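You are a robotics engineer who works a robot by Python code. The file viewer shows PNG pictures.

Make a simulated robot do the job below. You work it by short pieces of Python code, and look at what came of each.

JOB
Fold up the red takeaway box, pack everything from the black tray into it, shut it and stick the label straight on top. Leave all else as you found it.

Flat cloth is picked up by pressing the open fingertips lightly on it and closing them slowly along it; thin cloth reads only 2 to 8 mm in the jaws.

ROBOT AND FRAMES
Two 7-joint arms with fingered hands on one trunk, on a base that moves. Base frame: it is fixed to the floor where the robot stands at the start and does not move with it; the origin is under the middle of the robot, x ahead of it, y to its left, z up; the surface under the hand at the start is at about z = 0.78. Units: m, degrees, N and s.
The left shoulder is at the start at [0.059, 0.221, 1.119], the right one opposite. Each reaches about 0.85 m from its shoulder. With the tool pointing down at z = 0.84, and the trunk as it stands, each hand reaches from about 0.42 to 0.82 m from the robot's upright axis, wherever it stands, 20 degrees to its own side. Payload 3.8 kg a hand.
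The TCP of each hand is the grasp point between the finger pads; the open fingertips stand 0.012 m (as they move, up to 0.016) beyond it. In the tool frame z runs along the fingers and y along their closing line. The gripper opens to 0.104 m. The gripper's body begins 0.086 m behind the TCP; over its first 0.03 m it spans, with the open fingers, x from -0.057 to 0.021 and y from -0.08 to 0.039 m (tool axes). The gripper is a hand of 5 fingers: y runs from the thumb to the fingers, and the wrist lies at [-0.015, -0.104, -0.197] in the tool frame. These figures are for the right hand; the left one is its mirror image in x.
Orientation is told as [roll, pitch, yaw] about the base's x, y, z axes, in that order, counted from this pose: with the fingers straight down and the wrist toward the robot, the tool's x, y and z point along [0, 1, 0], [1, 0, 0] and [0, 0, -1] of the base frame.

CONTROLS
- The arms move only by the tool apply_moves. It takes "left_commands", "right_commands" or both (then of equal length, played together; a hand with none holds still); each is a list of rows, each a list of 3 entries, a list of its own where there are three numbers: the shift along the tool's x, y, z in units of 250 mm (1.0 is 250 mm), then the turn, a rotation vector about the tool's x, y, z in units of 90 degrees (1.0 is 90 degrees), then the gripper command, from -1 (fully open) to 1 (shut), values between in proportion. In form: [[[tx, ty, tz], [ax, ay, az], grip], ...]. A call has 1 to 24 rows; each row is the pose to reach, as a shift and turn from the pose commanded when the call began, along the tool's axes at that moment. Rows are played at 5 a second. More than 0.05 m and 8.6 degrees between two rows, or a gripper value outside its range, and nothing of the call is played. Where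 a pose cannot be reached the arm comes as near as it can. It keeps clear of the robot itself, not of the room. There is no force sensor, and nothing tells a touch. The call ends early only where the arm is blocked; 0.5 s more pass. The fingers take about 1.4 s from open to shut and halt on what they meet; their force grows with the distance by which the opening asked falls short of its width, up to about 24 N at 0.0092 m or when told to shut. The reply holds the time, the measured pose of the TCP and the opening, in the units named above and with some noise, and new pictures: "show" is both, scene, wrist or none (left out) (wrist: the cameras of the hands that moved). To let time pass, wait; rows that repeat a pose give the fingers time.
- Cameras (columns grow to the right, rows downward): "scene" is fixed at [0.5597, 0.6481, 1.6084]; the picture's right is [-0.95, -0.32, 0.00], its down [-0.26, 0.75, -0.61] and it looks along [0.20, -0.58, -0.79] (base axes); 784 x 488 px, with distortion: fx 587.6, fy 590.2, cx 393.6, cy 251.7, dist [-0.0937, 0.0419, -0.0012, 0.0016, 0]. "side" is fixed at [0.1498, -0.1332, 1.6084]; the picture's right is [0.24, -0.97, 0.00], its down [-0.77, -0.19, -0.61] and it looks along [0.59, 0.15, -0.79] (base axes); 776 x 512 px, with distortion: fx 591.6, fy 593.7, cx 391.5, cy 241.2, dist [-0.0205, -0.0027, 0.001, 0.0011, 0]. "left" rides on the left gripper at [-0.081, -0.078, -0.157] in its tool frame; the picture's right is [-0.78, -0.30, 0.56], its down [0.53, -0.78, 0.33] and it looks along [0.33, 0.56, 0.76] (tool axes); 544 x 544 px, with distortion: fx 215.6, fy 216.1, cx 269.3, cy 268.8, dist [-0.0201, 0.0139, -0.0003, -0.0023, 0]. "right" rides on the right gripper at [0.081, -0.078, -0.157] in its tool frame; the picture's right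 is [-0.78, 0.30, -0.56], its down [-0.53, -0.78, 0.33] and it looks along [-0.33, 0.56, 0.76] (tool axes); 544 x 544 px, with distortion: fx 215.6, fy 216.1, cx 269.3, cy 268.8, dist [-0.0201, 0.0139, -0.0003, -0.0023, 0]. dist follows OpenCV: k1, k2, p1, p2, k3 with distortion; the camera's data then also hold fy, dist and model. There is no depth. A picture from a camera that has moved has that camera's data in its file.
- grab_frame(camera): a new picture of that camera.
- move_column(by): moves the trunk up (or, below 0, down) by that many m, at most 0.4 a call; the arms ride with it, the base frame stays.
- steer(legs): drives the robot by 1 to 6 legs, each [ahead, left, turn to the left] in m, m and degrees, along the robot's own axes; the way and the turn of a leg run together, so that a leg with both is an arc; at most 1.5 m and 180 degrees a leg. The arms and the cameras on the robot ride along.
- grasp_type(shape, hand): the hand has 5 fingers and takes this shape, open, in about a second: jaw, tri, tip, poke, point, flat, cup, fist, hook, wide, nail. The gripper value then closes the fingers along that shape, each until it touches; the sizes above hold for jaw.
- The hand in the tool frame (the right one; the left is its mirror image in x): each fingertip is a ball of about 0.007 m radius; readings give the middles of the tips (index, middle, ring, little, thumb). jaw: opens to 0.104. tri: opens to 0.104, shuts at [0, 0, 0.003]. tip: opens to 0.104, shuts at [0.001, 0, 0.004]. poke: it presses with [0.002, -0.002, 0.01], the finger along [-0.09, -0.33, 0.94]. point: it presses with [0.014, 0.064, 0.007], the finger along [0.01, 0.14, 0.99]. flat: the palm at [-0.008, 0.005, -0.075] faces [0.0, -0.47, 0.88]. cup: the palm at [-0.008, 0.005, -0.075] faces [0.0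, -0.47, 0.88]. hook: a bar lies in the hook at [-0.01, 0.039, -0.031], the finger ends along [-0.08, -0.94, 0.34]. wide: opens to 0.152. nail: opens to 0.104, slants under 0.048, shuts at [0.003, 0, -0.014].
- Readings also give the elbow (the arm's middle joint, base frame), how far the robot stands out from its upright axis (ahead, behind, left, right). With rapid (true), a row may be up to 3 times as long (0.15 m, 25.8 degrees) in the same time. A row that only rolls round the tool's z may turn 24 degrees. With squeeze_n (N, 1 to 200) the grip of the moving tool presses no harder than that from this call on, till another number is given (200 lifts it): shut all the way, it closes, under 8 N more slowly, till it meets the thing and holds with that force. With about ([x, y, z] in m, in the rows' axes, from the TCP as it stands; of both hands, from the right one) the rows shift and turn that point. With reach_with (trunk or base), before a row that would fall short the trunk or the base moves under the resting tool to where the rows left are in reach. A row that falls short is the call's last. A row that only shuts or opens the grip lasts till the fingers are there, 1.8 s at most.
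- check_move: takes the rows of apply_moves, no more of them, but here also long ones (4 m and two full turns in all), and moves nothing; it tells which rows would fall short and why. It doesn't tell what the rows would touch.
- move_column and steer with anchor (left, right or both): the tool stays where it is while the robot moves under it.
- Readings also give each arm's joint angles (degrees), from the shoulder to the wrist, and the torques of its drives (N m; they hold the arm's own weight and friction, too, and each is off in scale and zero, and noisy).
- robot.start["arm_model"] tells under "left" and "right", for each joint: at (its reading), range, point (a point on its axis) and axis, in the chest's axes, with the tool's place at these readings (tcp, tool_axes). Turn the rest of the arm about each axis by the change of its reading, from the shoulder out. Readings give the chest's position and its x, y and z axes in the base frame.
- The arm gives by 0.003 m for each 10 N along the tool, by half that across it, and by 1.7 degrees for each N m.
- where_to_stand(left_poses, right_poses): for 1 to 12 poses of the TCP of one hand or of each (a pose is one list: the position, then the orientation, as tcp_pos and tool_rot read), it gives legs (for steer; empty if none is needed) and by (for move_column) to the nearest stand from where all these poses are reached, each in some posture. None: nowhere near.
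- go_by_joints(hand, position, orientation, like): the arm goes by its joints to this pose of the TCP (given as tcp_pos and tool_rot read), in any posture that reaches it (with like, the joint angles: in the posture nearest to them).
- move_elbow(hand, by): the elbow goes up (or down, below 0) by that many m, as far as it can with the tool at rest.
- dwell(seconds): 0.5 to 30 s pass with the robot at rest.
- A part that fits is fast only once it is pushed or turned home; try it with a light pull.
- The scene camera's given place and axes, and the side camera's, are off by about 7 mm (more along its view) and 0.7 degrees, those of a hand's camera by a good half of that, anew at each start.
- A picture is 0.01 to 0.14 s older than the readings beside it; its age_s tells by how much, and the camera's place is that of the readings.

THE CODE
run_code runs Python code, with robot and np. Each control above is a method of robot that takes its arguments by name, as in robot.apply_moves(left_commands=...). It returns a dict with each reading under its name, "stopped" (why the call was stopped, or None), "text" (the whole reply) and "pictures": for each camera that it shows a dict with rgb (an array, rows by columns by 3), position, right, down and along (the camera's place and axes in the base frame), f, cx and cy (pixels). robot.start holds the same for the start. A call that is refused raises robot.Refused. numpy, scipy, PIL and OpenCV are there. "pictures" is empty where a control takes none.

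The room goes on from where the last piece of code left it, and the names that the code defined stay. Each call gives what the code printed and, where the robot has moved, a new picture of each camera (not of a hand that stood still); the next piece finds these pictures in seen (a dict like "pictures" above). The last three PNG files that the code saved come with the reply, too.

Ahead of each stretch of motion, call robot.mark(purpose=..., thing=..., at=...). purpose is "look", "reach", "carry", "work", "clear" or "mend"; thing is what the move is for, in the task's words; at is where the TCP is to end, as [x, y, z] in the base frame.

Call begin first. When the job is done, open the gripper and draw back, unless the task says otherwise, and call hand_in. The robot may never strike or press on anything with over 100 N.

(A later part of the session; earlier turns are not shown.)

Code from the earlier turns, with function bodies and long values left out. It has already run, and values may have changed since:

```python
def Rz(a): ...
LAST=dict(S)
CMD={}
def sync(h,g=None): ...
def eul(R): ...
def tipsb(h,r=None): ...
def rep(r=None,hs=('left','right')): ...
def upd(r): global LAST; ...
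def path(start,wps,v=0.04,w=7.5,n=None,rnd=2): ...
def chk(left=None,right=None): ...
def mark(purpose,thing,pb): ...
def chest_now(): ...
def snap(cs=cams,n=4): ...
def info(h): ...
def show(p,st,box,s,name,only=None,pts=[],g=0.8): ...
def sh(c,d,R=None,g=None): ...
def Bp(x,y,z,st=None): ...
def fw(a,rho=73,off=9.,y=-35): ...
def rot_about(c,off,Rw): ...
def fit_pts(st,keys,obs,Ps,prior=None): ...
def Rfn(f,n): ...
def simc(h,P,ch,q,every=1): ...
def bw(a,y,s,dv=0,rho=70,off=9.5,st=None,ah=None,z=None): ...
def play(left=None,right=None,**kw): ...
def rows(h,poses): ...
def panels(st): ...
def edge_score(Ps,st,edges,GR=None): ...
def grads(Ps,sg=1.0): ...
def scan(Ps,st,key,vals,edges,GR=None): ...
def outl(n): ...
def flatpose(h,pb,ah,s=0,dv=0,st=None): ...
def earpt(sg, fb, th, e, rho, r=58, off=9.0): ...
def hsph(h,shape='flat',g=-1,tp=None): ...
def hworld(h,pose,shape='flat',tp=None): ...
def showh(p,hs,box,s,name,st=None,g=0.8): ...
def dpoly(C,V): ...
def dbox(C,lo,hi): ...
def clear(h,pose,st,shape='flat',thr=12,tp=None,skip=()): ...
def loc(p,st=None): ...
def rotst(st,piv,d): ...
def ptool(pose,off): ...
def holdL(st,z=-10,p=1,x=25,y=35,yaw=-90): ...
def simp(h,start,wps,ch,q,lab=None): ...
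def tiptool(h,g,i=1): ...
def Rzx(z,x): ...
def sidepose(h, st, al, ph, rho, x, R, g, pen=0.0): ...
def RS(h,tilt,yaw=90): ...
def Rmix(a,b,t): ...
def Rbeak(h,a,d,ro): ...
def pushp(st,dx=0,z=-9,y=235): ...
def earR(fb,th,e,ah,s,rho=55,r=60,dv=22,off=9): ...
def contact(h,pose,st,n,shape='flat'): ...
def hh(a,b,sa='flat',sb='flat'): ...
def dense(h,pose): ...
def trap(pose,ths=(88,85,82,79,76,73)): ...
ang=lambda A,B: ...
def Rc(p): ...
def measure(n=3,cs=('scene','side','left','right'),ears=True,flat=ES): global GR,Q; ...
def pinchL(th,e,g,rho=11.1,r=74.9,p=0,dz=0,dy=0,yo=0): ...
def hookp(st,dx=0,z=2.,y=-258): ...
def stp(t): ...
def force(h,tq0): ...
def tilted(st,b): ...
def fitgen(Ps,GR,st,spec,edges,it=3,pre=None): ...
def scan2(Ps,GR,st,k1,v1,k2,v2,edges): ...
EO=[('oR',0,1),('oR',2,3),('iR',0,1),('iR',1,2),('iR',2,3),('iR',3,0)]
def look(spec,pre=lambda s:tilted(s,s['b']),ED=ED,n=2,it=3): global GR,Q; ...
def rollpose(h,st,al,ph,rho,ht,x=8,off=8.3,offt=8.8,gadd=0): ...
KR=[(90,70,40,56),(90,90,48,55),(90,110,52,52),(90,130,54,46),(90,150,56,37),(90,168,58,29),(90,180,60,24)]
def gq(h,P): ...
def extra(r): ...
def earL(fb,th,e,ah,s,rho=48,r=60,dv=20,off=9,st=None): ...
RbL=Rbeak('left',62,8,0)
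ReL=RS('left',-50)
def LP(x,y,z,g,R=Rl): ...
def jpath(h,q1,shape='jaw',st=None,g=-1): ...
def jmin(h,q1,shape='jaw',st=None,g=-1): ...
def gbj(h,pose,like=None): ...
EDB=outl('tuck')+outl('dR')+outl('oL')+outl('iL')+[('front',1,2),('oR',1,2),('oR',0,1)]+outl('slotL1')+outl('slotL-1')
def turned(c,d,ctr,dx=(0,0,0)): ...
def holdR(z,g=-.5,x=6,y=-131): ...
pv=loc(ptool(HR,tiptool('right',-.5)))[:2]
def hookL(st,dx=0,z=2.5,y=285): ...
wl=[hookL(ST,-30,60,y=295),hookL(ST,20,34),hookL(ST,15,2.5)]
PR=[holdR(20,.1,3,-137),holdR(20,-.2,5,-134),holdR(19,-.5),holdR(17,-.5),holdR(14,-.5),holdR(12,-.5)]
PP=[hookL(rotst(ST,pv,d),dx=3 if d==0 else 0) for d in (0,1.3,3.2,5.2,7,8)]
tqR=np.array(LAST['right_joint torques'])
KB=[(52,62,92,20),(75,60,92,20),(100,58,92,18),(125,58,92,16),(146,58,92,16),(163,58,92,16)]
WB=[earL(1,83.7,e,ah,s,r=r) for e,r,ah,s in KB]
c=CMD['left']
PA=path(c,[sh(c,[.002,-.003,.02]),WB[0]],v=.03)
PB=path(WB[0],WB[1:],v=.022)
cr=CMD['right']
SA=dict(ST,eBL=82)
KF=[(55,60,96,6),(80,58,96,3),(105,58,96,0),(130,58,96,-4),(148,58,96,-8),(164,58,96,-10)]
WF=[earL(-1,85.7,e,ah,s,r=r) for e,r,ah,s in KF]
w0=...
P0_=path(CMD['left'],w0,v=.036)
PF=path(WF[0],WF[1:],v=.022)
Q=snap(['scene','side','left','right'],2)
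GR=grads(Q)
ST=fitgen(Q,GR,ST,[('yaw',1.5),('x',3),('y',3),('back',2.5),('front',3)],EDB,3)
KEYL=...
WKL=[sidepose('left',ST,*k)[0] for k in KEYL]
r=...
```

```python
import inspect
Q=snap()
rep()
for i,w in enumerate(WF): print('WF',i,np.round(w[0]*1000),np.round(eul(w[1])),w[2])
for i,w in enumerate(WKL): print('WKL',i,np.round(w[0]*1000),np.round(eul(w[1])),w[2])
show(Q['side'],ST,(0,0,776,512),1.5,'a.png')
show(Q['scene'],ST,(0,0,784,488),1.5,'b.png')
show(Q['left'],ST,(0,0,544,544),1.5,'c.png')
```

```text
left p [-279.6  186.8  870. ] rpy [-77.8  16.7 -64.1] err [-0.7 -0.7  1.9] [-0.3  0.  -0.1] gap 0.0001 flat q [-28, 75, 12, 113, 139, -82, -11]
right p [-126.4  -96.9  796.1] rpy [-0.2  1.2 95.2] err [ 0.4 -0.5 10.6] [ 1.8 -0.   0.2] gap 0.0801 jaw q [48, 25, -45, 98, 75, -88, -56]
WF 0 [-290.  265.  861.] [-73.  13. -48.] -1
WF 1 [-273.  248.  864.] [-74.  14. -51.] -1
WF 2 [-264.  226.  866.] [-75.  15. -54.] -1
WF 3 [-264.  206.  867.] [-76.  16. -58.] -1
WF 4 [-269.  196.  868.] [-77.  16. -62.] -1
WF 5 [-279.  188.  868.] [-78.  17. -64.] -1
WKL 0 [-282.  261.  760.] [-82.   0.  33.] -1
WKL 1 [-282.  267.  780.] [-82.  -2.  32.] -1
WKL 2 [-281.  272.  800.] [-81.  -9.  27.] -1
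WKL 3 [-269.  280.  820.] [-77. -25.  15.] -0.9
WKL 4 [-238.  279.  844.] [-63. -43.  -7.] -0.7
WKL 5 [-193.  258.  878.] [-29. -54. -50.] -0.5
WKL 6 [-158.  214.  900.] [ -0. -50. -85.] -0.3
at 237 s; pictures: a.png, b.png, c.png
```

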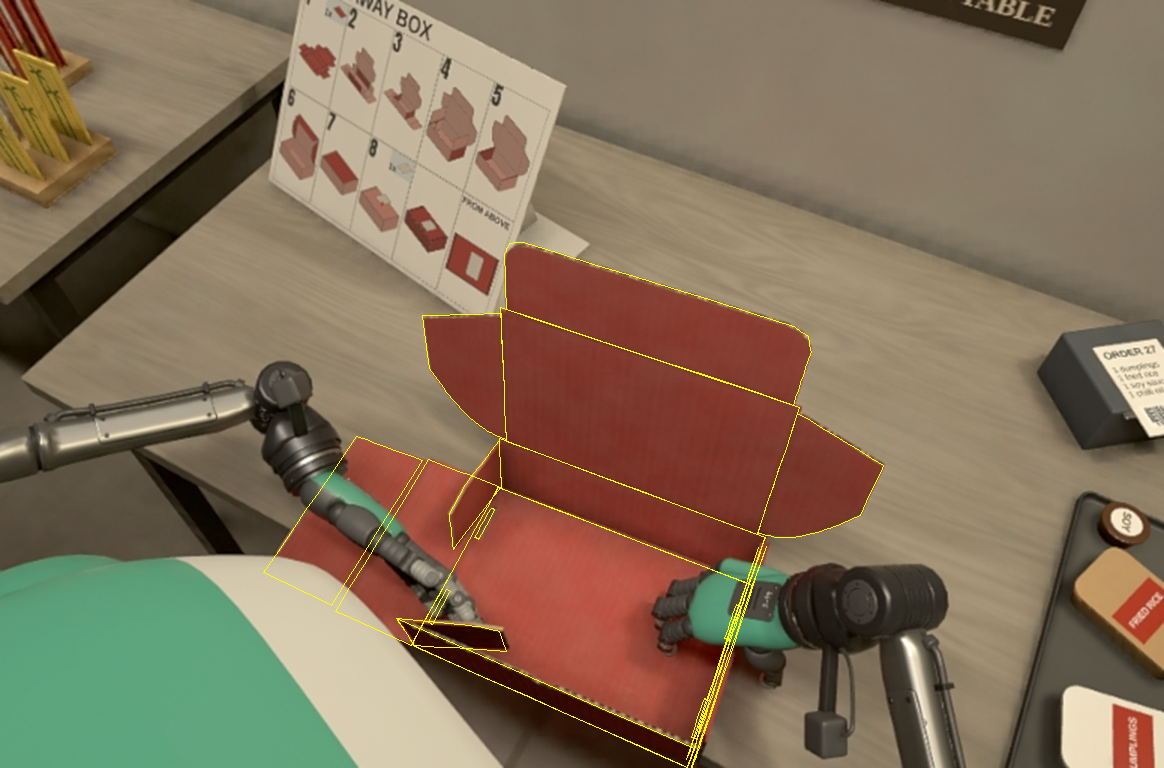

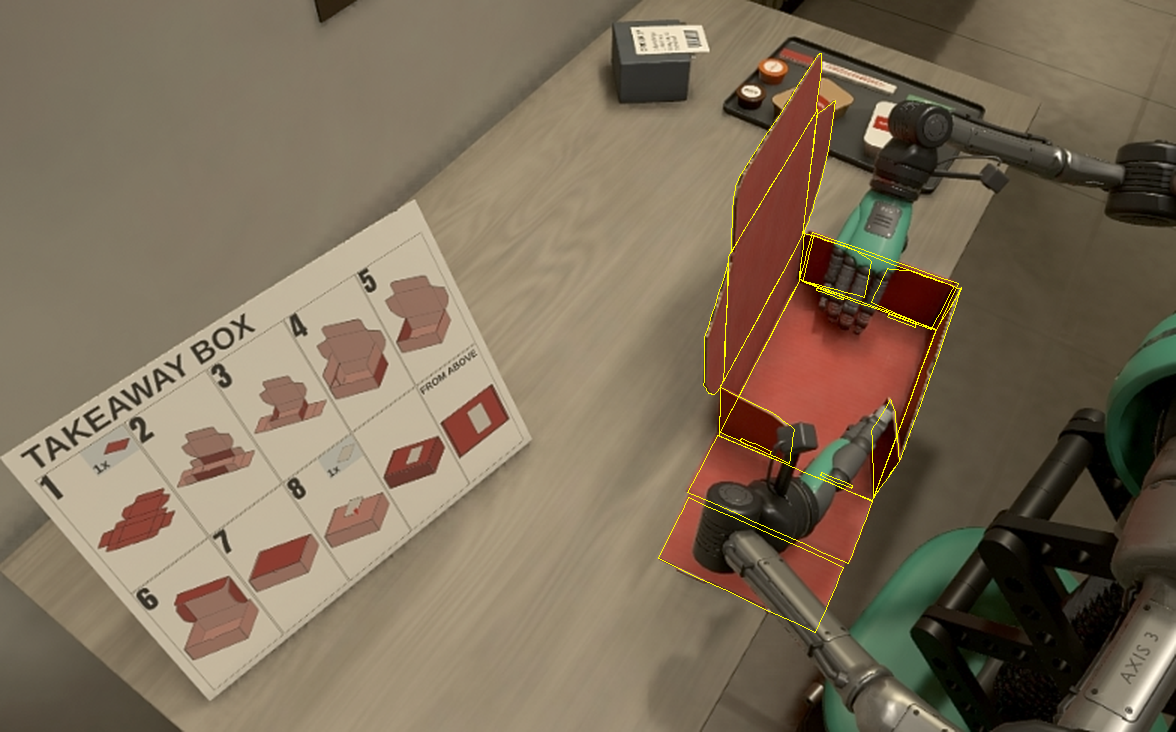

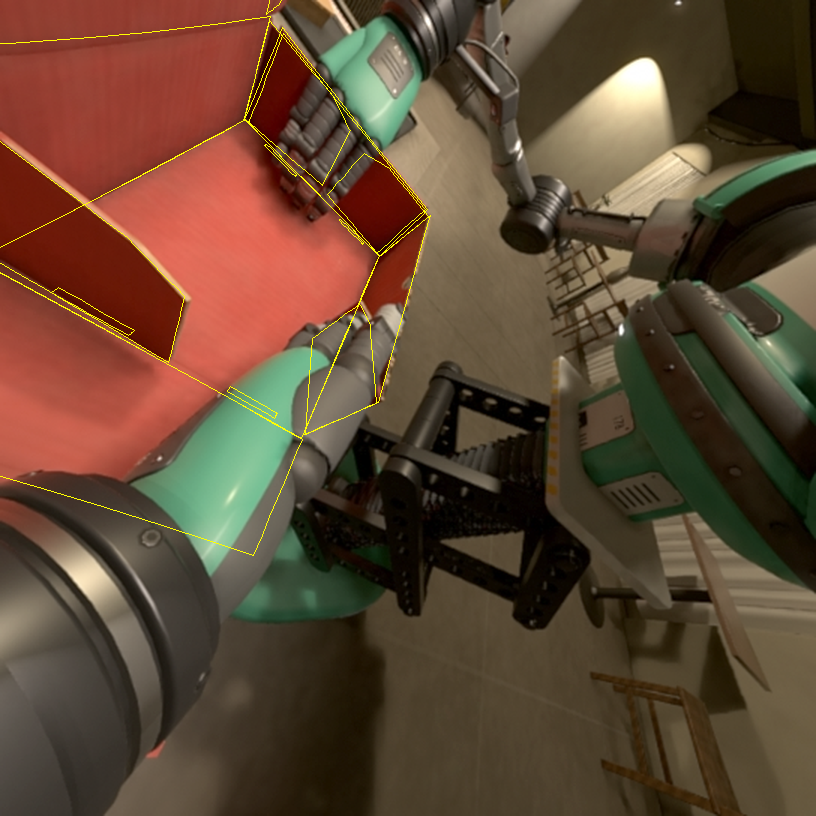

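```python
for e in (161,145,130,110,95,80,60):
    w=earL(-1,85.7,e,90,0); print(e,np.round(earpt(1,-1,85.7,e,48,60,9)))
for w in WF:
    C,r,N=hworld('left',w,'flat'); tipi=[i for i in range(len(N)) if N[i]=='middle']; print(np.round(loc(C[tipi[0]])),np.round(loc(C[tipi[-1]])))
S2=dict(ST,eFL=83)
A=sh(WKL[0],[-.06,0,.05])
wps=[WF[4],WF[3],WF[2],WF[1],WF[0],(np.array([-.32,.29,.85]),Rmix(WF[0][1],RbL,.4),-1),A]
P=path(CMD['left'],wps,v=.035,w=8)
print(len(P))
for w in P: print(np.round(w[0]*1000),np.round(eul(w[1])),clear('left',w,S2,'flat',thr=14))
simp('left',CMD['left'],wps,chest_now(),LAST['left_joint angles'])
```

```text
161 [-67.  81.  50.]
145 [-53.  91.  51.]
130 [-43. 103.  52.]
110 [-35. 122.  52.]
95 [-34. 138.  52.]
80 [-37. 154.  52.]
60 [-47. 172.  51.]
[-56. 261.  83.] [-52. 174.  51.]
[-39. 238.  84.] [-40. 151.  52.]
[-31. 212.  85.] [-37. 126.  52.]
[-33. 187.  85.] [-45. 102.  51.]
[-39. 172.  84.] [-57.  88.  50.]
[-49. 162.  83.] [-71.  79.  49.]
13
[-264.  213.  867.] [-76.  15. -57.] {'eFL': 'middle -8'}
[-273.  246.  864.] [-74.  14. -51.] {'eFL': 'middle 0', 'oL': 'little 14'}
[-291.  266.  860.] [-74.  12. -45.] {'oL': 'little 13', 'iL': 'little 13'}
[-301.  274.  857.] [-74.  11. -37.] {'iL': 'little 12'}
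[-308.  280.  854.] [-74.   9. -29.] {'iL': 'little 11'}
[-315.  283.  850.] [-74.   7. -22.] {'iL': 'little 8'}
[-320.  283.  846.] [-75.   6. -14.] {'iL': 'little 5'}
[-324.  281.  840.] [-76.   4.  -6.] {'iL': 'little 0'}
[-328.  278.  835.] [-77.   3.   2.] {'iL': 'little -2'}
[-332.  274.  829.] [-78.   2.   9.] {'iL': 'little 7'}
[-335.  270.  822.] [-79.   1.  17.] {'iL': 'ring 3'}
[-339.  266.  816.] [-81.   1.  25.] {'iL': 'ring 5'}
[-342.  261.  810.] [-82.  -0.  33.] {}
  l 0 [-269  196  868] [-29  74  14 111 139 -83 -12] e0.0/0.0 elb [-0.42  0.49  1.04] wr [-0.14  0.37  0.93]
  l 1 [-264  206  867] [-34  70  21 111 137 -83 -11] e0.1/0.1 elb [-0.44  0.49  1.04] wr [-0.15  0.39  0.93]
  l 2 [-264  226  866] [-39  64  28 110 135 -86 -12] e0.0/0.0 elb [-0.47  0.49  1.03] wr [-0.16  0.42  0.93]
  l 3 [-273  248  864] [-43  59  34 110 134 -88 -13] e0.0/0.0 elb [-0.49  0.48  1.02] wr [-0.18  0.44  0.93]
  l 4 [-290  265  861] [-48  53  40 111 132 -91 -14] e0.0/0.0 elb [-0.52  0.47  1.02] wr [-0.21  0.46  0.92]
  l 5 [-320  290  850] [-58  25  50 116 133 -83 -19] e0.0/0.0 elb [-0.65  0.4   1.01] wr [-0.36  0.51  0.9 ]
  l 6 [-342  261  810] [-63 -20  38 123 138 -62 -37] e0.2/0.2 elb [-0.73  0.18  1.01] wr [-0.54  0.37  0.82]
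at 237 s; pictures: none, as the robot has not moved
```

```python
A=sh(WKL[0],[-.06,0,.075])
wps=[WF[4],WF[3],WF[2],WF[1],WF[0],(np.array([-.32,.29,.868]),Rmix(WF[0][1],RbL,.4),-1),A]
P=path(CMD['left'],wps,v=.03,w=8)
print(len(P))
for w in P: print(np.round(w[0]*1000),np.round(eul(w[1])),clear('left',w,S2,'flat',thr=14))
print('jaw',clear('left',A,S2,'jaw',thr=40))
U=sh(WKL[0],[0,0,-.008])
wps2=[sh(U,[-.056,0,0.02]),sh(U,[-.048,0,0]),sh(U,[-.03,0,0]),U]
P2_=path(A,wps2,v=.02,w=8)
for w in P2_: print(np.round(w[0]*1000),np.round(eul(w[1])),clear('left',w,S2,'jaw',thr=14))
simp('left',CMD['left'],wps+wps2+WKL,chest_now(),LAST['left_joint angles'])
chk(left=P+P2_)
```

```text
14
[-265.  209.  867.] [-76.  15. -57.] {'eFL': 'middle -10'}
[-268.  237.  865.] [-75.  14. -52.] {'eFL': 'index -7'}
[-284.  260.  862.] [-74.  13. -49.] {'oL': 'little 13'}
[-296.  270.  863.] [-73.  11. -41.] {}
[-304.  277.  864.] [-74.  10. -34.] {}
[-311.  282.  865.] [-74.   8. -26.] {}
[-316.  284.  864.] [-75.   7. -19.] {}
[-321.  283.  862.] [-75.   5. -12.] {}
[-325.  281.  858.] [-76.   4.  -4.] {}
[-329.  278.  854.] [-77.   3.   3.] {}
[-332.  274.  850.] [-78.   2.  11.] {}
[-336.  270.  845.] [-79.   1.  18.] {}
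[-339.  265.  840.] [-81.   1.  25.] {}
[-342.  261.  835.] [-82.  -0.  33.] {}
jaw {}
[-341.  261.  816.] [-82.   0.  33.] {}
[-340.  261.  798.] [-82.   0.  33.] {}
[-338.  261.  779.] [-82.   0.  33.] {}
[-334.  261.  761.] [-82.   0.  33.] {}
[-319.  261.  752.] [-82.   0.  33.] {}
[-301.  261.  752.] [-82.   0.  33.] {'iL': 'index 14'}
[-282.  261.  752.] [-82.   0.  33.] {'iL': 'index 7'}
  l 0 [-269  196  868] [-29  74  14 111 139 -83 -12] e0.0/0.0 elb [-0.42  0.49  1.04] wr [-0.14  0.37  0.93]
  l 1 [-264  206  867] [-34  70  21 111 137 -83 -11] e0.1/0.1 elb [-0.44  0.49  1.04] wr [-0.15  0.39  0.93]
  l 2 [-264  226  866] [-39  64  28 110 135 -86 -12] e0.0/0.0 elb [-0.47  0.49  1.03] wr [-0.16  0.42  0.93]
  l 3 [-273  248  864] [-43  59  34 110 134 -88 -13] e0.0/0.0 elb [-0.49  0.48  1.02] wr [-0.18  0.44  0.93]
  l 4 [-290  265  861] [-48  53  40 111 132 -91 -14] e0.0/0.0 elb [-0.52  0.47  1.02] wr [-0.21  0.46  0.92]
  l 5 [-320  290  868] [-59  24  53 118 134 -83 -16] e0.0/0.0 elb [-0.65  0.39  1.01] wr [-0.36  0.51  0.92]
  l 6 [-342  261  835] [-63 -20  41 126 137 -64 -34] e9.7/9.7 elb [-0.73  0.18  1.02] wr [-0.53  0.38  0.84]
  l 7 [-338  261  772] [-58 -18  38 116 136 -63 -40] e0.0/3.5 elb [-0.71  0.19  0.99] wr [-0.53  0.37  0.78]
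  l 8 [-330  261  752] [-54 -17  37 112 135 -62 -41] e0.2/0.2 elb [-0.71  0.19  0.97] wr [-0.52  0.37  0.76]
  l 9 [-312  261  752] [-53 -16  37 113 134 -60 -40] e0.0/0.0 elb [-0.7   0.2   0.97] wr [-0.51  0.37  0.76]
  l 10 [-282  261  752] [-50 -13  36 114 132 -56 -37] e0.0/0.0 elb [-0.69  0.21  0.95] wr [-0.48  0.37  0.76]
  l 11 [-282  261  760] [-51 -13  36 115 132 -55 -37] e0.1/0.1 elb [-0.7   0.21  0.96] wr [-0.48  0.37  0.77]
  l 12 [-282  267  780] [-52 -13  37 118 133 -56 -36] e0.0/0.0 elb [-0.7   0.21  0.96] wr [-0.48  0.38  0.79]
  l 13 [-281  272  800] [-50 -10  40 118 135 -61 -39] e0.0/0.0 elb [-0.7   0.23  0.96] wr [-0.46  0.4   0.8 ]
  l 14 [-269  280  820] [-44  -3  44 113 137 -72 -48] e0.0/0.0 elb [-0.67  0.26  0.93] wr [-0.42  0.44  0.8 ]
  l 15 [-238  279  844] [-34   9  46 109 136 -82 -59] e0.0/0.0 elb [-0.62  0.31  0.9 ] wr [-0.34  0.48  0.83]
  l 16 [-193  258  878] [-22  23  43 108 131 -90 -69] e0.0/0.0 elb [-0.54  0.36  0.89] wr [-0.23  0.48  0.89]
  l 17 [-158  214  900] [-11  31  34 110 126 -91 -75] e0.0/0.0 elb [-0.48  0.38  0.89] wr [-0.16  0.43  0.95]
every row is in reach
left fingertips at the last pose, as now bent (base frame): [[0.48, 0.253, 0.767], [0.491, 0.257, 0.745], [0.48, 0.259, 0.723], [0.454, 0.266, 0.702], [0.438, 0.258, 0.798]]
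at 237 s; pictures: scene, side
```

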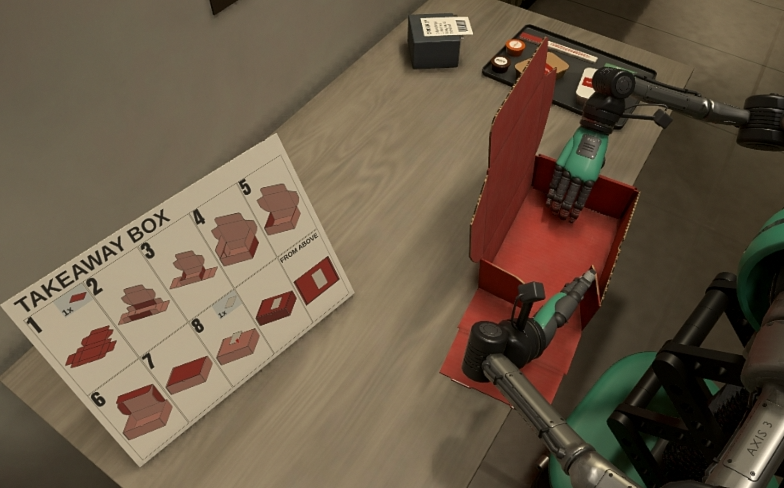

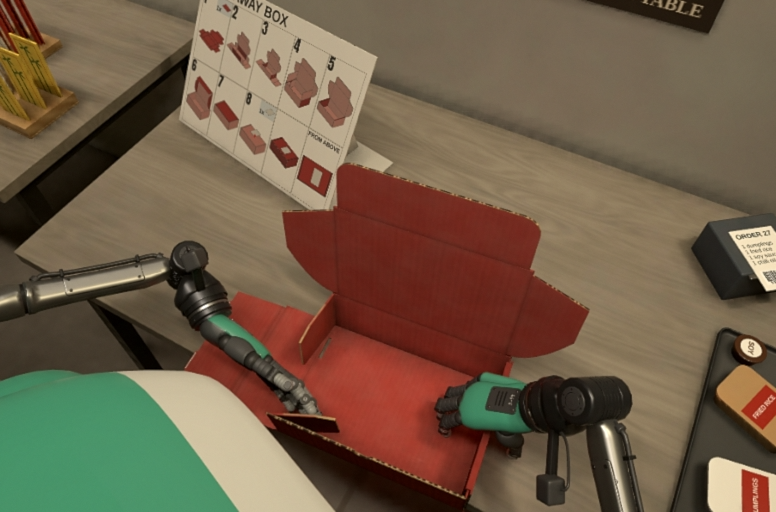

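```python
A=sh(WKL[0],[-.058,0.025,.07])
wps=[WF[4],WF[3],WF[2],WF[1],WF[0],(np.array([-.32,.295,.868]),Rmix(WF[0][1],RbL,.4),-1),A]
P=path(CMD['left'],wps,v=.03,w=8)
print([clear('left',w,S2,'flat',thr=8) for w in P], clear('left',A,S2,'jaw',thr=20))
mark('reach','left side wall of the box',U[0])
play(left=P)
r=upd(robot.grasp_type(shape='jaw',hand='left')); sync('left',-1); rep()
Q=snap(); GR=grads(Q) if 'Q' in inspect.signature(grads).parameters or True else None
ST['eFL']=83
show(Q['side'],ST,(150,250,600,512),2.5,'a.png')
show(Q['scene'],ST,(400,150,720,450),3,'b.png')
show(Q['left'],ST,(0,0,544,544),1.6,'c.png')
```

```text
[{'eFL': 'middle -10'}, {'eFL': 'index -7'}, {}, {}, {}, {}, {}, {}, {}, {}, {}, {}, {}, {}] {}
left p [-339.9  285.1  830.1] rpy [-81.8   0.2  33.2] err [ 0.1 -1.   0.1] [0.1 0.3 0.3] gap 0.0001 flat q [-65, -16, 41, 124, 142, -61, -36]
right p [-126.5  -97.3  796.4] rpy [-0.3  1.2 95.2] err [ 0.2 -0.8 10.9] [ 1.8 -0.1  0.2] gap 0.0787 jaw q [48, 25, -45, 97, 75, -88, -56]
left p [-339.7  285.   830.2] rpy [-81.8   0.1  32.7] err [0. 0. 0.] [0. 0. 0.] gap 0.0984 jaw q [-65, -16, 41, 124, 142, -61, -35]
right p [-126.4  -96.9  796.4] rpy [-0.3  1.1 95.2] err [ 0.4 -0.5 10.9] [ 1.9 -0.1  0.2] gap 0.0789 jaw q [48, 25, -45, 97, 75, -88, -56]
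at 241 s; pictures: scene, left, side, a.png, b.png, c.png
```

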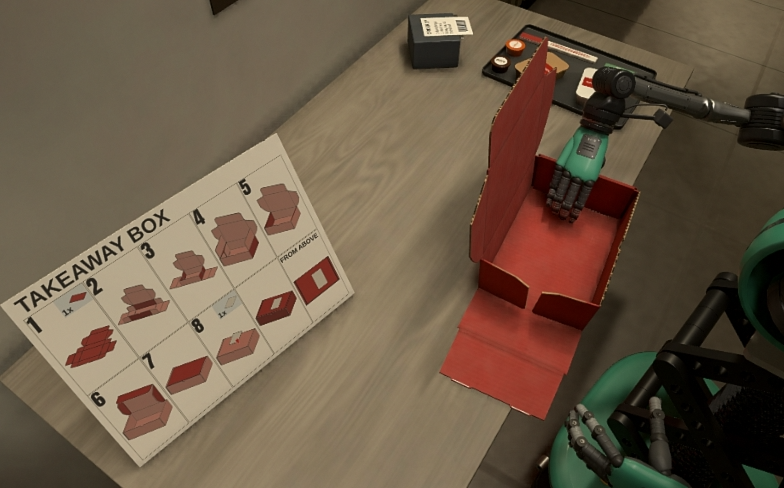

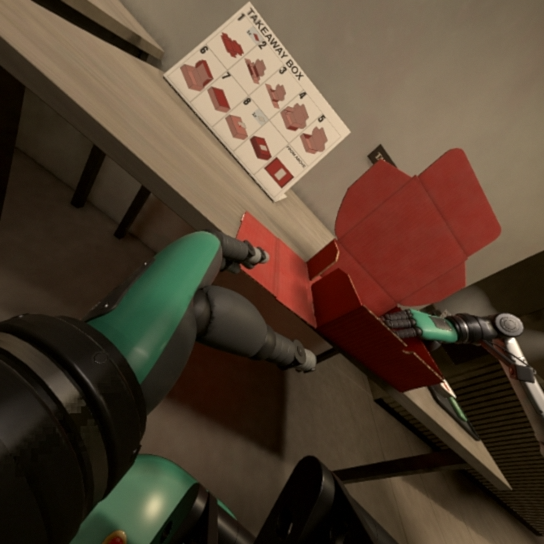

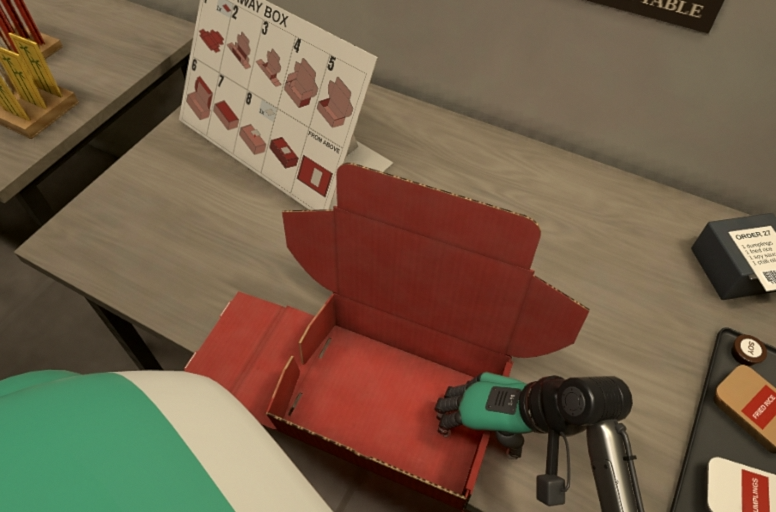

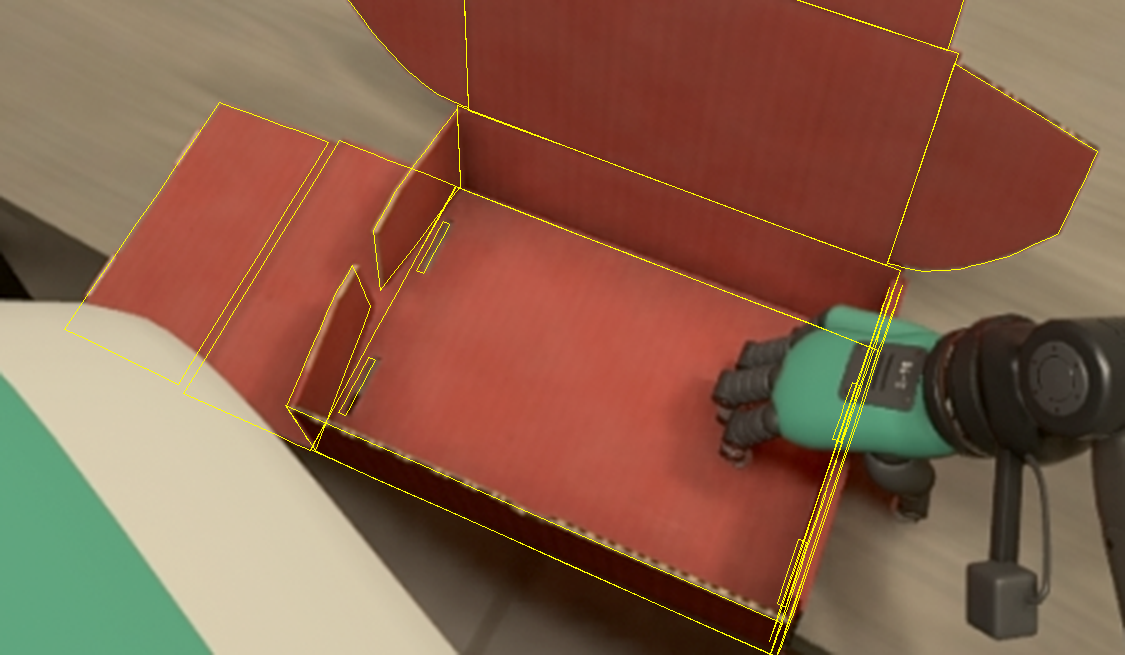

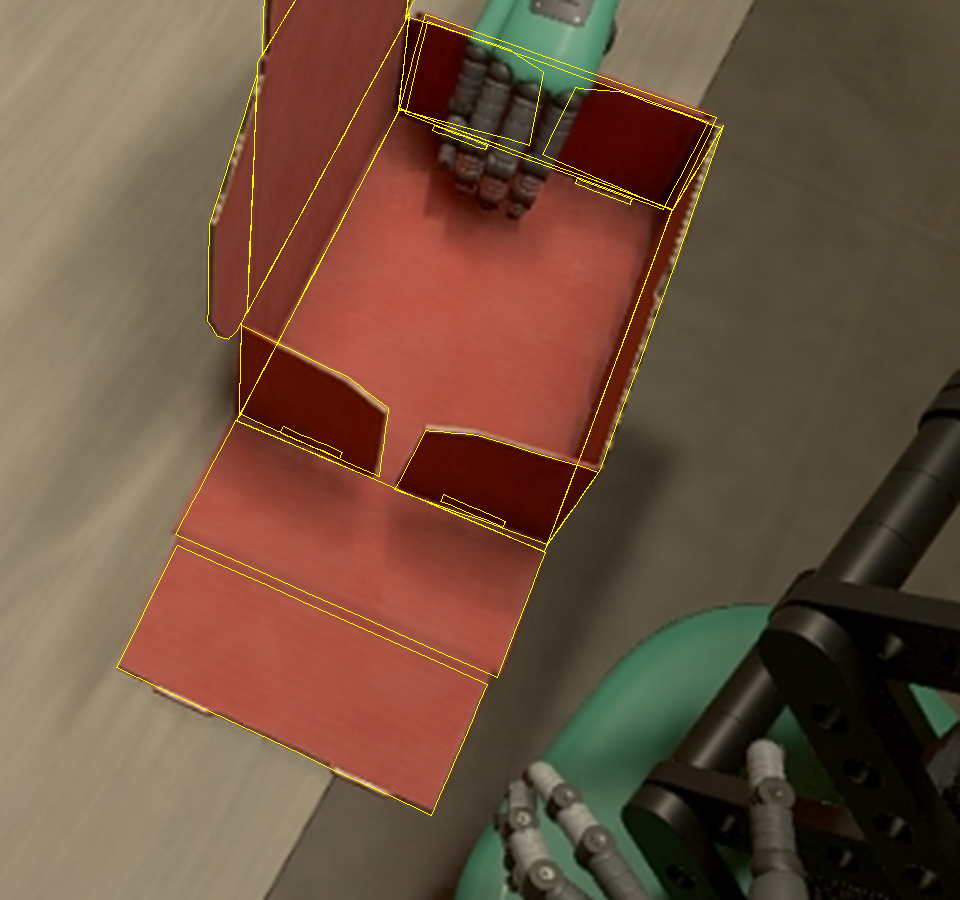

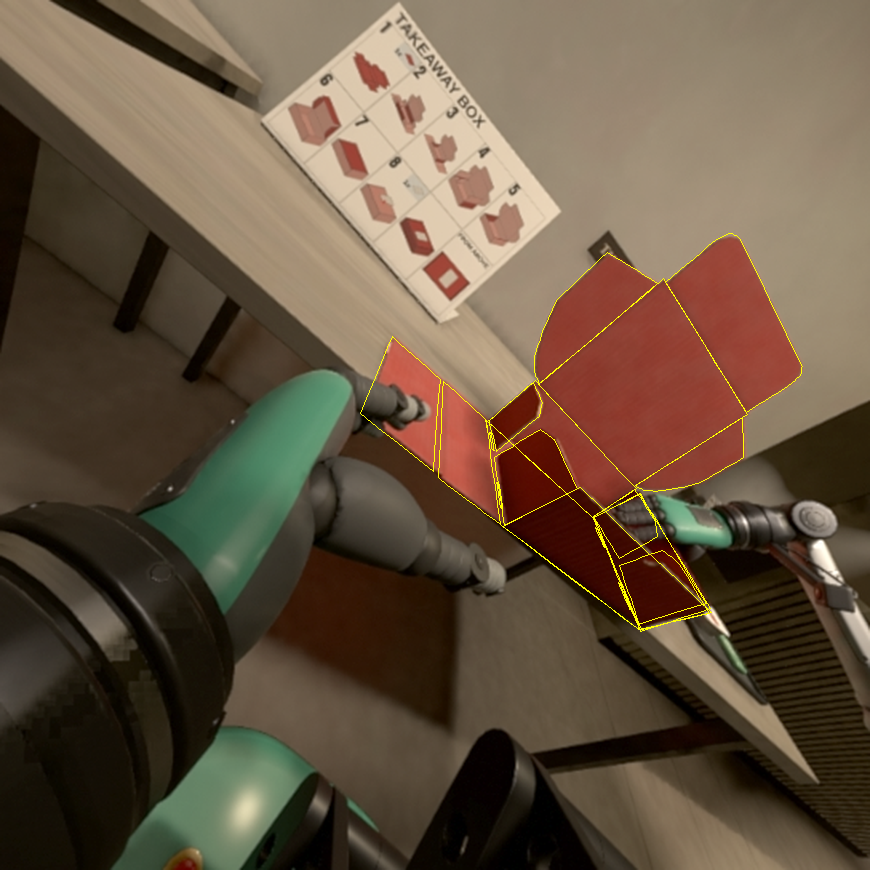

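```python
wps2=[sh(U,[-.056,0.012,0.02]),sh(U,[-.048,0.003,0]),sh(U,[-.03,0,0]),U]
Pa=path(CMD['left'],wps2,v=.025,w=8)
Pb=path(U,WKL[1:4],v=.015,w=6,rnd=1)
print([clear('left',w,ST,'jaw',thr=8) for w in Pa])
mark('reach','left side wall of the box',U[0])
play(left=Pa)
mark('work','fold up the left side wall',WKL[6][0])
play(left=gq('left',Pb))
Q=snap(); 
S3=dict(ST,oL=32,iL=0)
show(Q['side'],S3,(150,250,600,512),2.5,'a.png')
show(Q['scene'],S3,(400,150,720,450),3,'b.png')
show(Q['left'],S3,(0,0,544,544),1.6,'c.png')
```

```text
[{}, {}, {}, {}, {}, {'iL': 'index 7'}]
left p [-281.1  262.5  753. ] rpy [-82.4   0.   32.8] err [1.  1.4 1. ] [-0.3 -0.2 -0.1] gap 0.1029 jaw q [-57, 0, 27, 113, 151, -48, -51]
right p [-126.2  -96.8  796.4] rpy [-0.3  1.1 95.2] err [ 0.5 -0.3 10.9] [ 1.9 -0.1  0.2] gap 0.0789 jaw q [48, 25, -45, 97, 75, -88, -57]
left p [-267.8  281.5  819.6] rpy [-76.9 -24.6  15.4] err [1.  2.  0.1] [-0.1 -0.   0.4] gap 0.0986 jaw q [-51, 5, 39, 113, 147, -66, -57]
right p [-126.3  -96.8  796.3] rpy [-0.3  1.2 95.2] err [ 0.4 -0.3 10.8] [ 1.8 -0.1  0.2] gap 0.0788 jaw q [48, 25, -45, 98, 75, -88, -56]
at 245 s; pictures: scene, left, side, a.png, b.png, c.png
```

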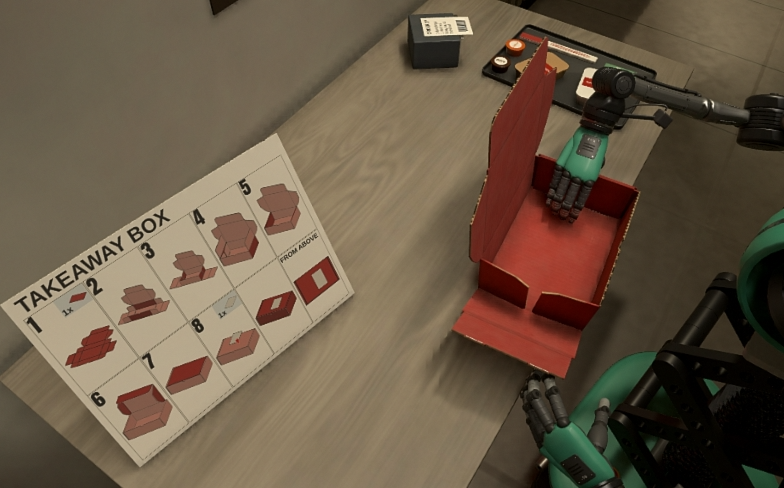

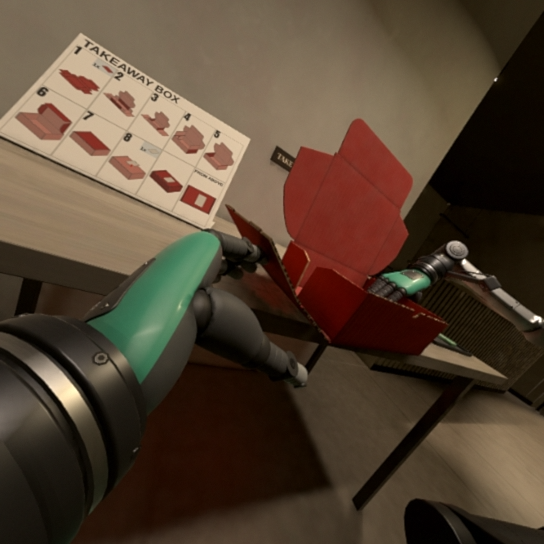

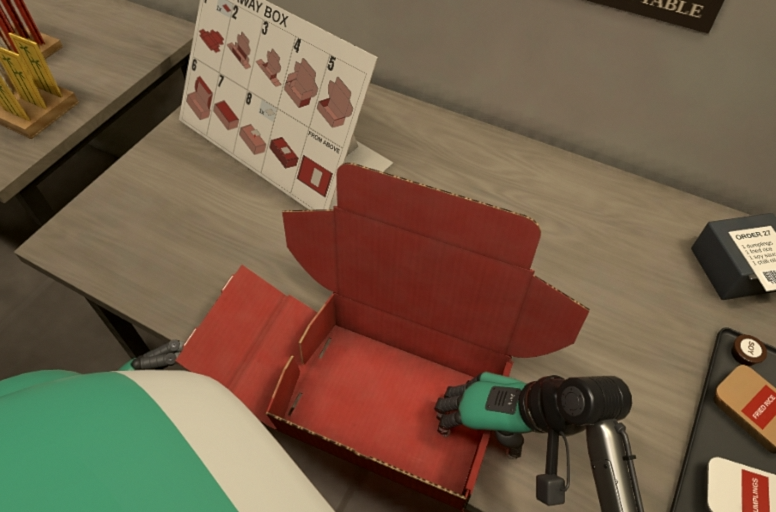

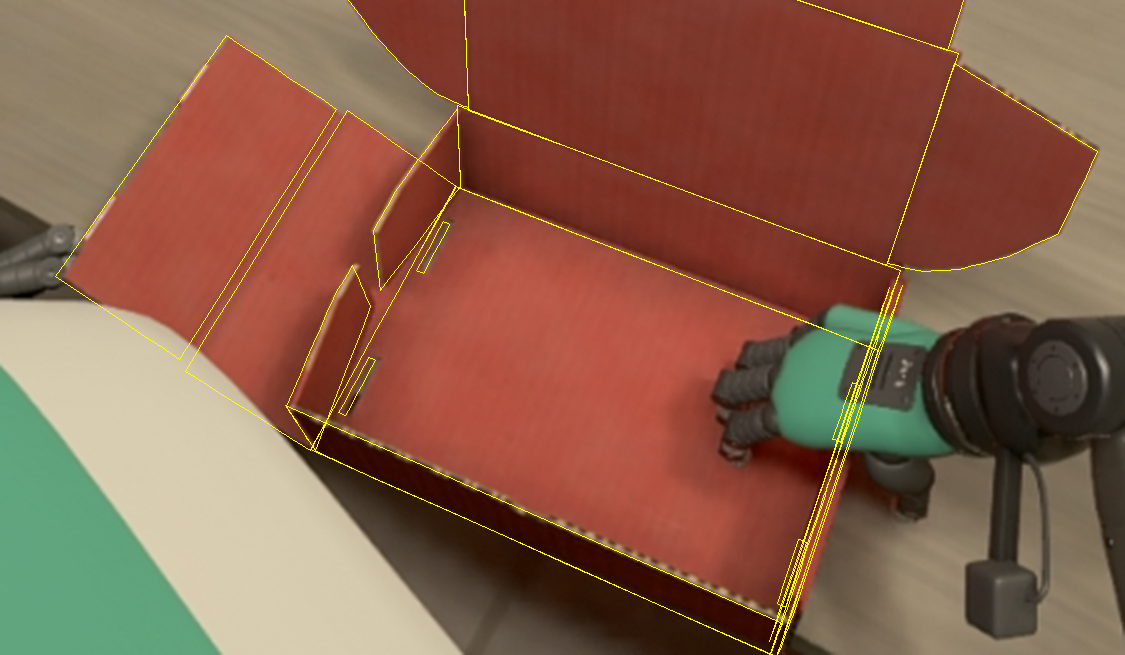

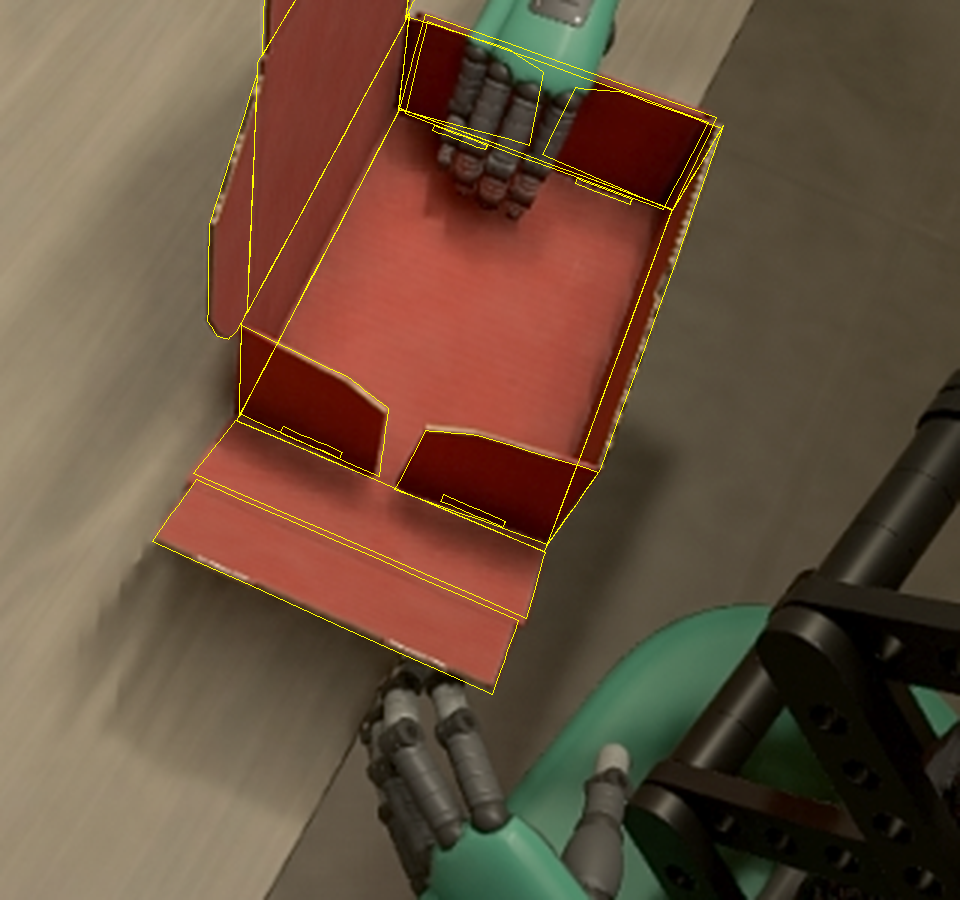

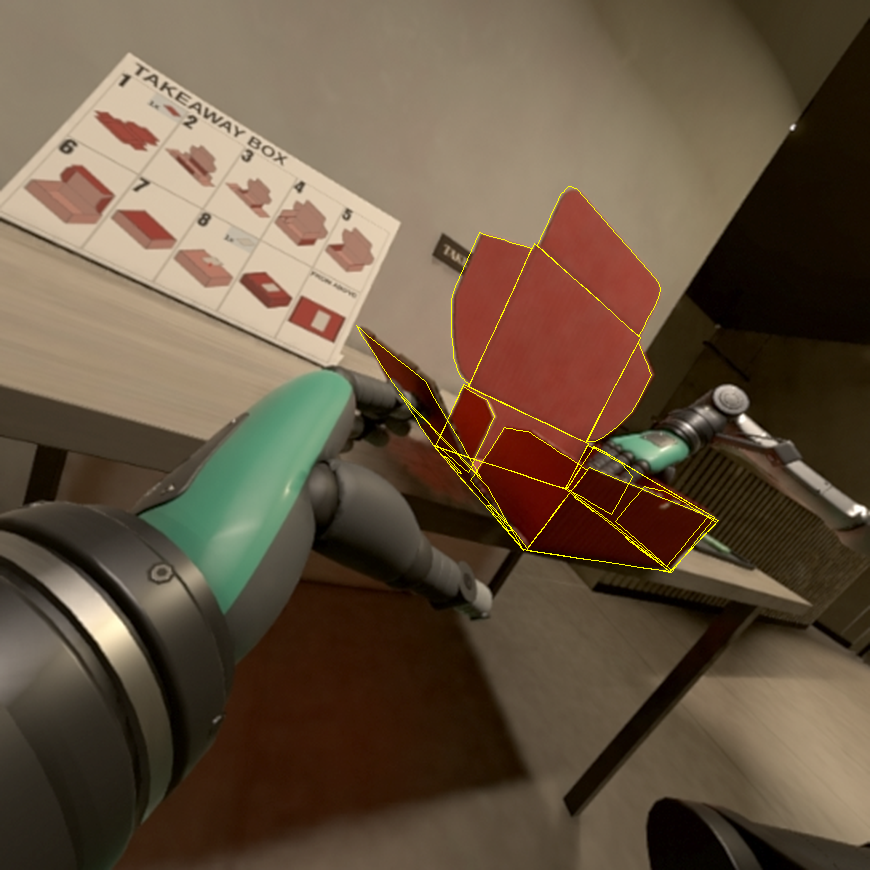

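```python
print(EO)
info('left')
```

```text
[('oR', 0, 1), ('oR', 2, 3), ('iR', 0, 1), ('iR', 1, 2), ('iR', 2, 3), ('iR', 3, 0)]
left tips_tool [[-6.4, 57.0, 2.7], [11.3, 56.7, 3.9], [28.7, 56.9, 0.1], [43.2, 55.5, -17.6], [-0.2, -57.3, 1.9]] 
   tips [[-219.0, 290.7, 848.4], [-213.0, 295.3, 832.4], [-208.4, 304.5, 817.8], [-211.0, 325.1, 808.1], [-317.4, 265.9, 795.5]] 
   tq [-4.81, 2.07, 3.72, 5.06, 1.2, -0.59, -0.07]
at 245 s; pictures: none, as the robot has not moved
```

```python
EOL=[(n[0]+'L',a,b) for n,a,b in EO]
GR=grads(Q); S3=dict(ST,oL=32,iL=0)
scan2(Q,GR,S3,'oL',np.arange(20,40,1.),'iL',np.arange(-4,30,1.),EOL)
show(Q['scene'],S3,(400,250,720,450),3,'b.png')
WR=[rollpose('left',ST,*k) for k in KR]
for w in WR: print(np.round(w[0][0]*1000),np.round(eul(w[0][1])),round(w[0][2],2),w[2:],clear('left',w[0],w[1],'jaw',thr=6))
for k in KEYL[3:]:
    w,s=sidepose('left',ST,*k); print(k[:4],np.round(w[0]*1000),clear('left',w,s,'jaw',thr=10))
```

```text
oL 32.0 iL 1.0 contrast 1.47
[-154.  159.  867.] [ -0. -49. -85.] -0.09 (-49, 72) {'eFL': 'thumb -3', 'eBL': 'thumb 5', 'oL': 'thumb 0', 'iL': 'middle -1'}
[-153.  151.  860.] [  0. -34. -85.] -0.13 (-34, 74) {'eFL': 'thumb -3', 'eBL': 'thumb 5', 'oL': 'thumb 0', 'iL': 'middle -1'}
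[-153.  149.  849.] [ -0. -21. -85.] -0.06 (-21, 70) {'eFL': 'thumb -3', 'eBL': 'thumb 4', 'oL': 'thumb 0', 'iL': 'middle -1'}
[-153.  150.  836.] [ -0. -11. -85.] 0.1 (-11, 62) {'eFL': 'thumb -4', 'eBL': 'thumb 4', 'oL': 'thumb 0', 'iL': 'middle -1'}
[-153.  155.  823.] [ -0.  -4. -85.] 0.33 (-4, 50) {'eFL': 'thumb -4', 'eBL': 'thumb 3', 'oL': 'thumb 0', 'iL': 'middle -0'}
[-154.  163.  814.] [  0.  -0. -85.] 0.62 (0, 35) {'eFL': 'thumb -5', 'eBL': 'thumb 2', 'oL': 'thumb 0', 'iL': 'middle -0'}
[-154.  168.  808.] [ -0.   1. -85.] 0.84 (1, 23) {'eFL': 'thumb -5', 'eBL': 'thumb 1', 'oL': 'thumb 0', 'iL': 'middle 0'}
(32, 0, 44, -52) [-269.  280.  820.] {'iL': 'index -0'}
(48, 0, 48, -32) [-238.  279.  844.] {'iL': 'index 0'}
(68, 0, 54, -8) [-193.  258.  878.] {'iL': 'index -0'}
(88, 0, 58, 8) [-158.  214.  900.] {'iL': 'middle 0'}
at 245 s; pictures: b.png
```

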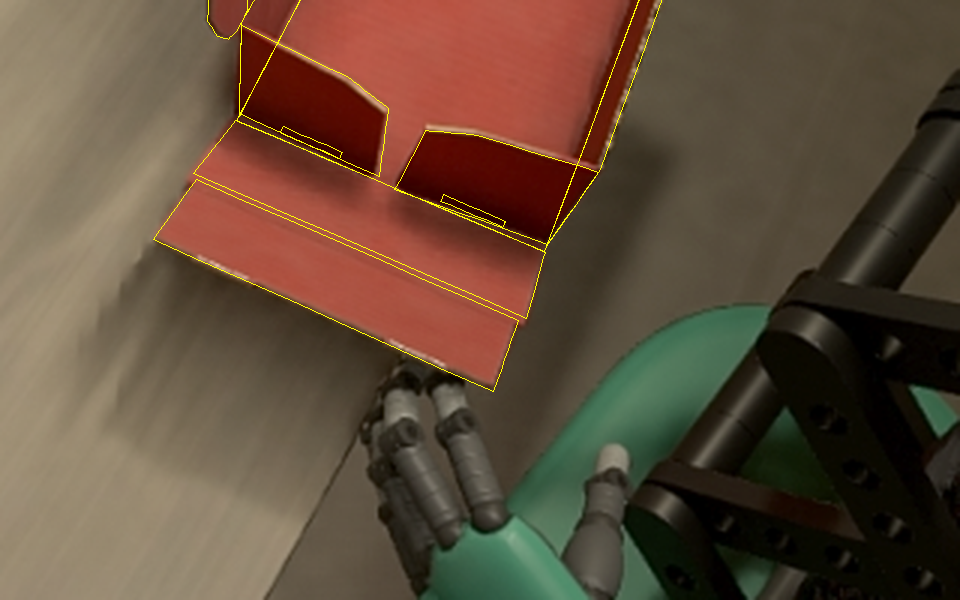

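```python
KM=[(90,22,54,8,RS('left',-50),-0.25),(90,46,46,8,RS('left',-50),-0.15)]
WM=[sidepose('left',ST,*k) for k in KM]
for w,s in WM: print(np.round(w[0]*1000),np.round(eul(w[1])),clear('left',w,s,'jaw',thr=25))
Pc=path(CMD['left'],WKL[4:7]+[w for w,s in WM]+[WR[0][0]],v=.015,w=6,rnd=1)
print(len(Pc))
simp('left',CMD['left'],WKL[4:7]+[w for w,s in WM]+[w[0] for w in WR],chest_now(),LAST['left_joint angles'])
r=chk(left=Pc+[w[0] for w in WR[1:]])
```

```text
[-156.  186.  896.] [ -0. -50. -85.] {'iL': 'middle -0'}
[-154.  169.  883.] [ -0. -50. -85.] {'eFL': 'thumb 5', 'eBL': 'thumb 12', 'oL': 'thumb 11', 'iL': 'middle 0'}
18
  l 0 [-238  279  844] [-41  16  41 109 144 -76 -66] e0.0/0.0 elb [-0.63  0.35  0.93] wr [-0.34  0.48  0.83]
  l 1 [-193  258  878] [-29  30  40 108 139 -84 -75] e0.0/0.0 elb [-0.55  0.4   0.92] wr [-0.23  0.48  0.89]
  l 2 [-158  214  900] [-18  39  32 110 133 -84 -81] e0.0/0.0 elb [-0.49  0.42  0.92] wr [-0.16  0.43  0.95]
  l 3 [-156  186  896] [-17  39  28 113 131 -80 -80] e0.0/0.0 elb [-0.49  0.42  0.91] wr [-0.16  0.41  0.94]
  l 4 [-154  169  883] [-16  38  25 113 129 -78 -82] e0.2/0.2 elb [-0.49  0.41  0.91] wr [-0.16  0.39  0.93]
  l 5 [-154  159  867] [-15  38  22 113 127 -77 -83] e0.0/0.0 elb [-0.48  0.41  0.91] wr [-0.16  0.38  0.92]
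  l 6 [-153  151  860] [-17  46  21 120 117 -70 -73] e0.0/0.0 elb [-0.47  0.44  0.93] wr [-0.15  0.35  0.97]
  l 7 [-153  149  849] [-16  55  18 125 107 -66 -62] e0.0/0.0 elb [-0.45  0.46  0.96] wr [-0.15  0.32  1.  ]
  l 8 [-153  150  836] [-13  63  13 127 100 -64 -54] e0.0/0.0 elb [-0.42  0.47  0.99] wr [-0.15  0.29  1.01]
  l 9 [-153  155  823] [ -9  67   7 127  95 -63 -49] e0.0/0.0 elb [-0.41  0.48  1.01] wr [-0.15  0.28  1.01]
  l 10 [-154  163  814] [ -7  70   4 128  92 -63 -46] e0.0/0.0 elb [-0.4   0.48  1.02] wr [-0.15  0.27  1.01]
  l 11 [-154  168  808] [ -8  70   4 127  91 -64 -46] e0.1/0.1 elb [-0.4   0.48  1.02] wr [-0.15  0.27  1.01]
every row is in reach
left fingertips at the last pose, as now bent (base frame): [[0.482, 0.027, 0.805], [0.498, 0.023, 0.804], [0.515, 0.02, 0.808], [0.53, 0.019, 0.826], [0.506, 0.137, 0.808]]
at 245 s; pictures: scene, side
```

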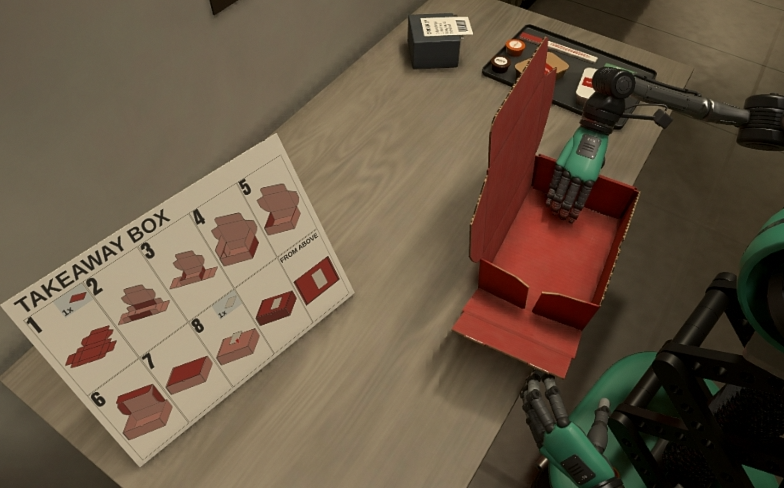

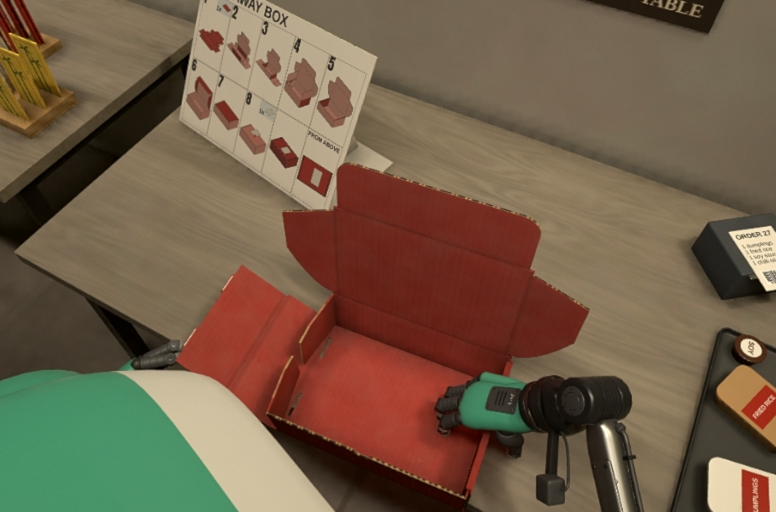

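```python
Pc=path(CMD['left'],WKL[4:7],v=.018,w=7,rnd=1)
play(left=gq('left',Pc))
Q=snap(); GR=grads(Q); S3=dict(ST,oL=88,iL=0,eFL=89,eBL=89)
scan2(Q,GR,S3,'oL',np.arange(66,95,1.),'iL',np.arange(-4,50,2.),EOL)
show(Q['side'],S3,(150,220,600,512),2.5,'a.png')
show(Q['scene'],S3,(400,150,720,450),3,'b.png')
show(Q['left'],S3,(0,0,544,544),1.6,'c.png')
```

```text
left p [-158.3  216.7  901.7] rpy [  0.5 -50.1 -85.6] err [0.  2.4 1.8] [-0.1 -0.3 -0.2] gap 0.0662 jaw q [-17, 38, 32, 110, 132, -85, -81]
right p [-126.3  -96.8  796.4] rpy [-0.3  1.2 95.2] err [ 0.4 -0.3 10.9] [ 1.8 -0.1  0.2] gap 0.0788 jaw q [48, 25, -45, 97, 75, -88, -56]
oL 85.0 iL 6.0 contrast 1.34
at 248 s; pictures: scene, left, side, a.png, b.png, c.png
```

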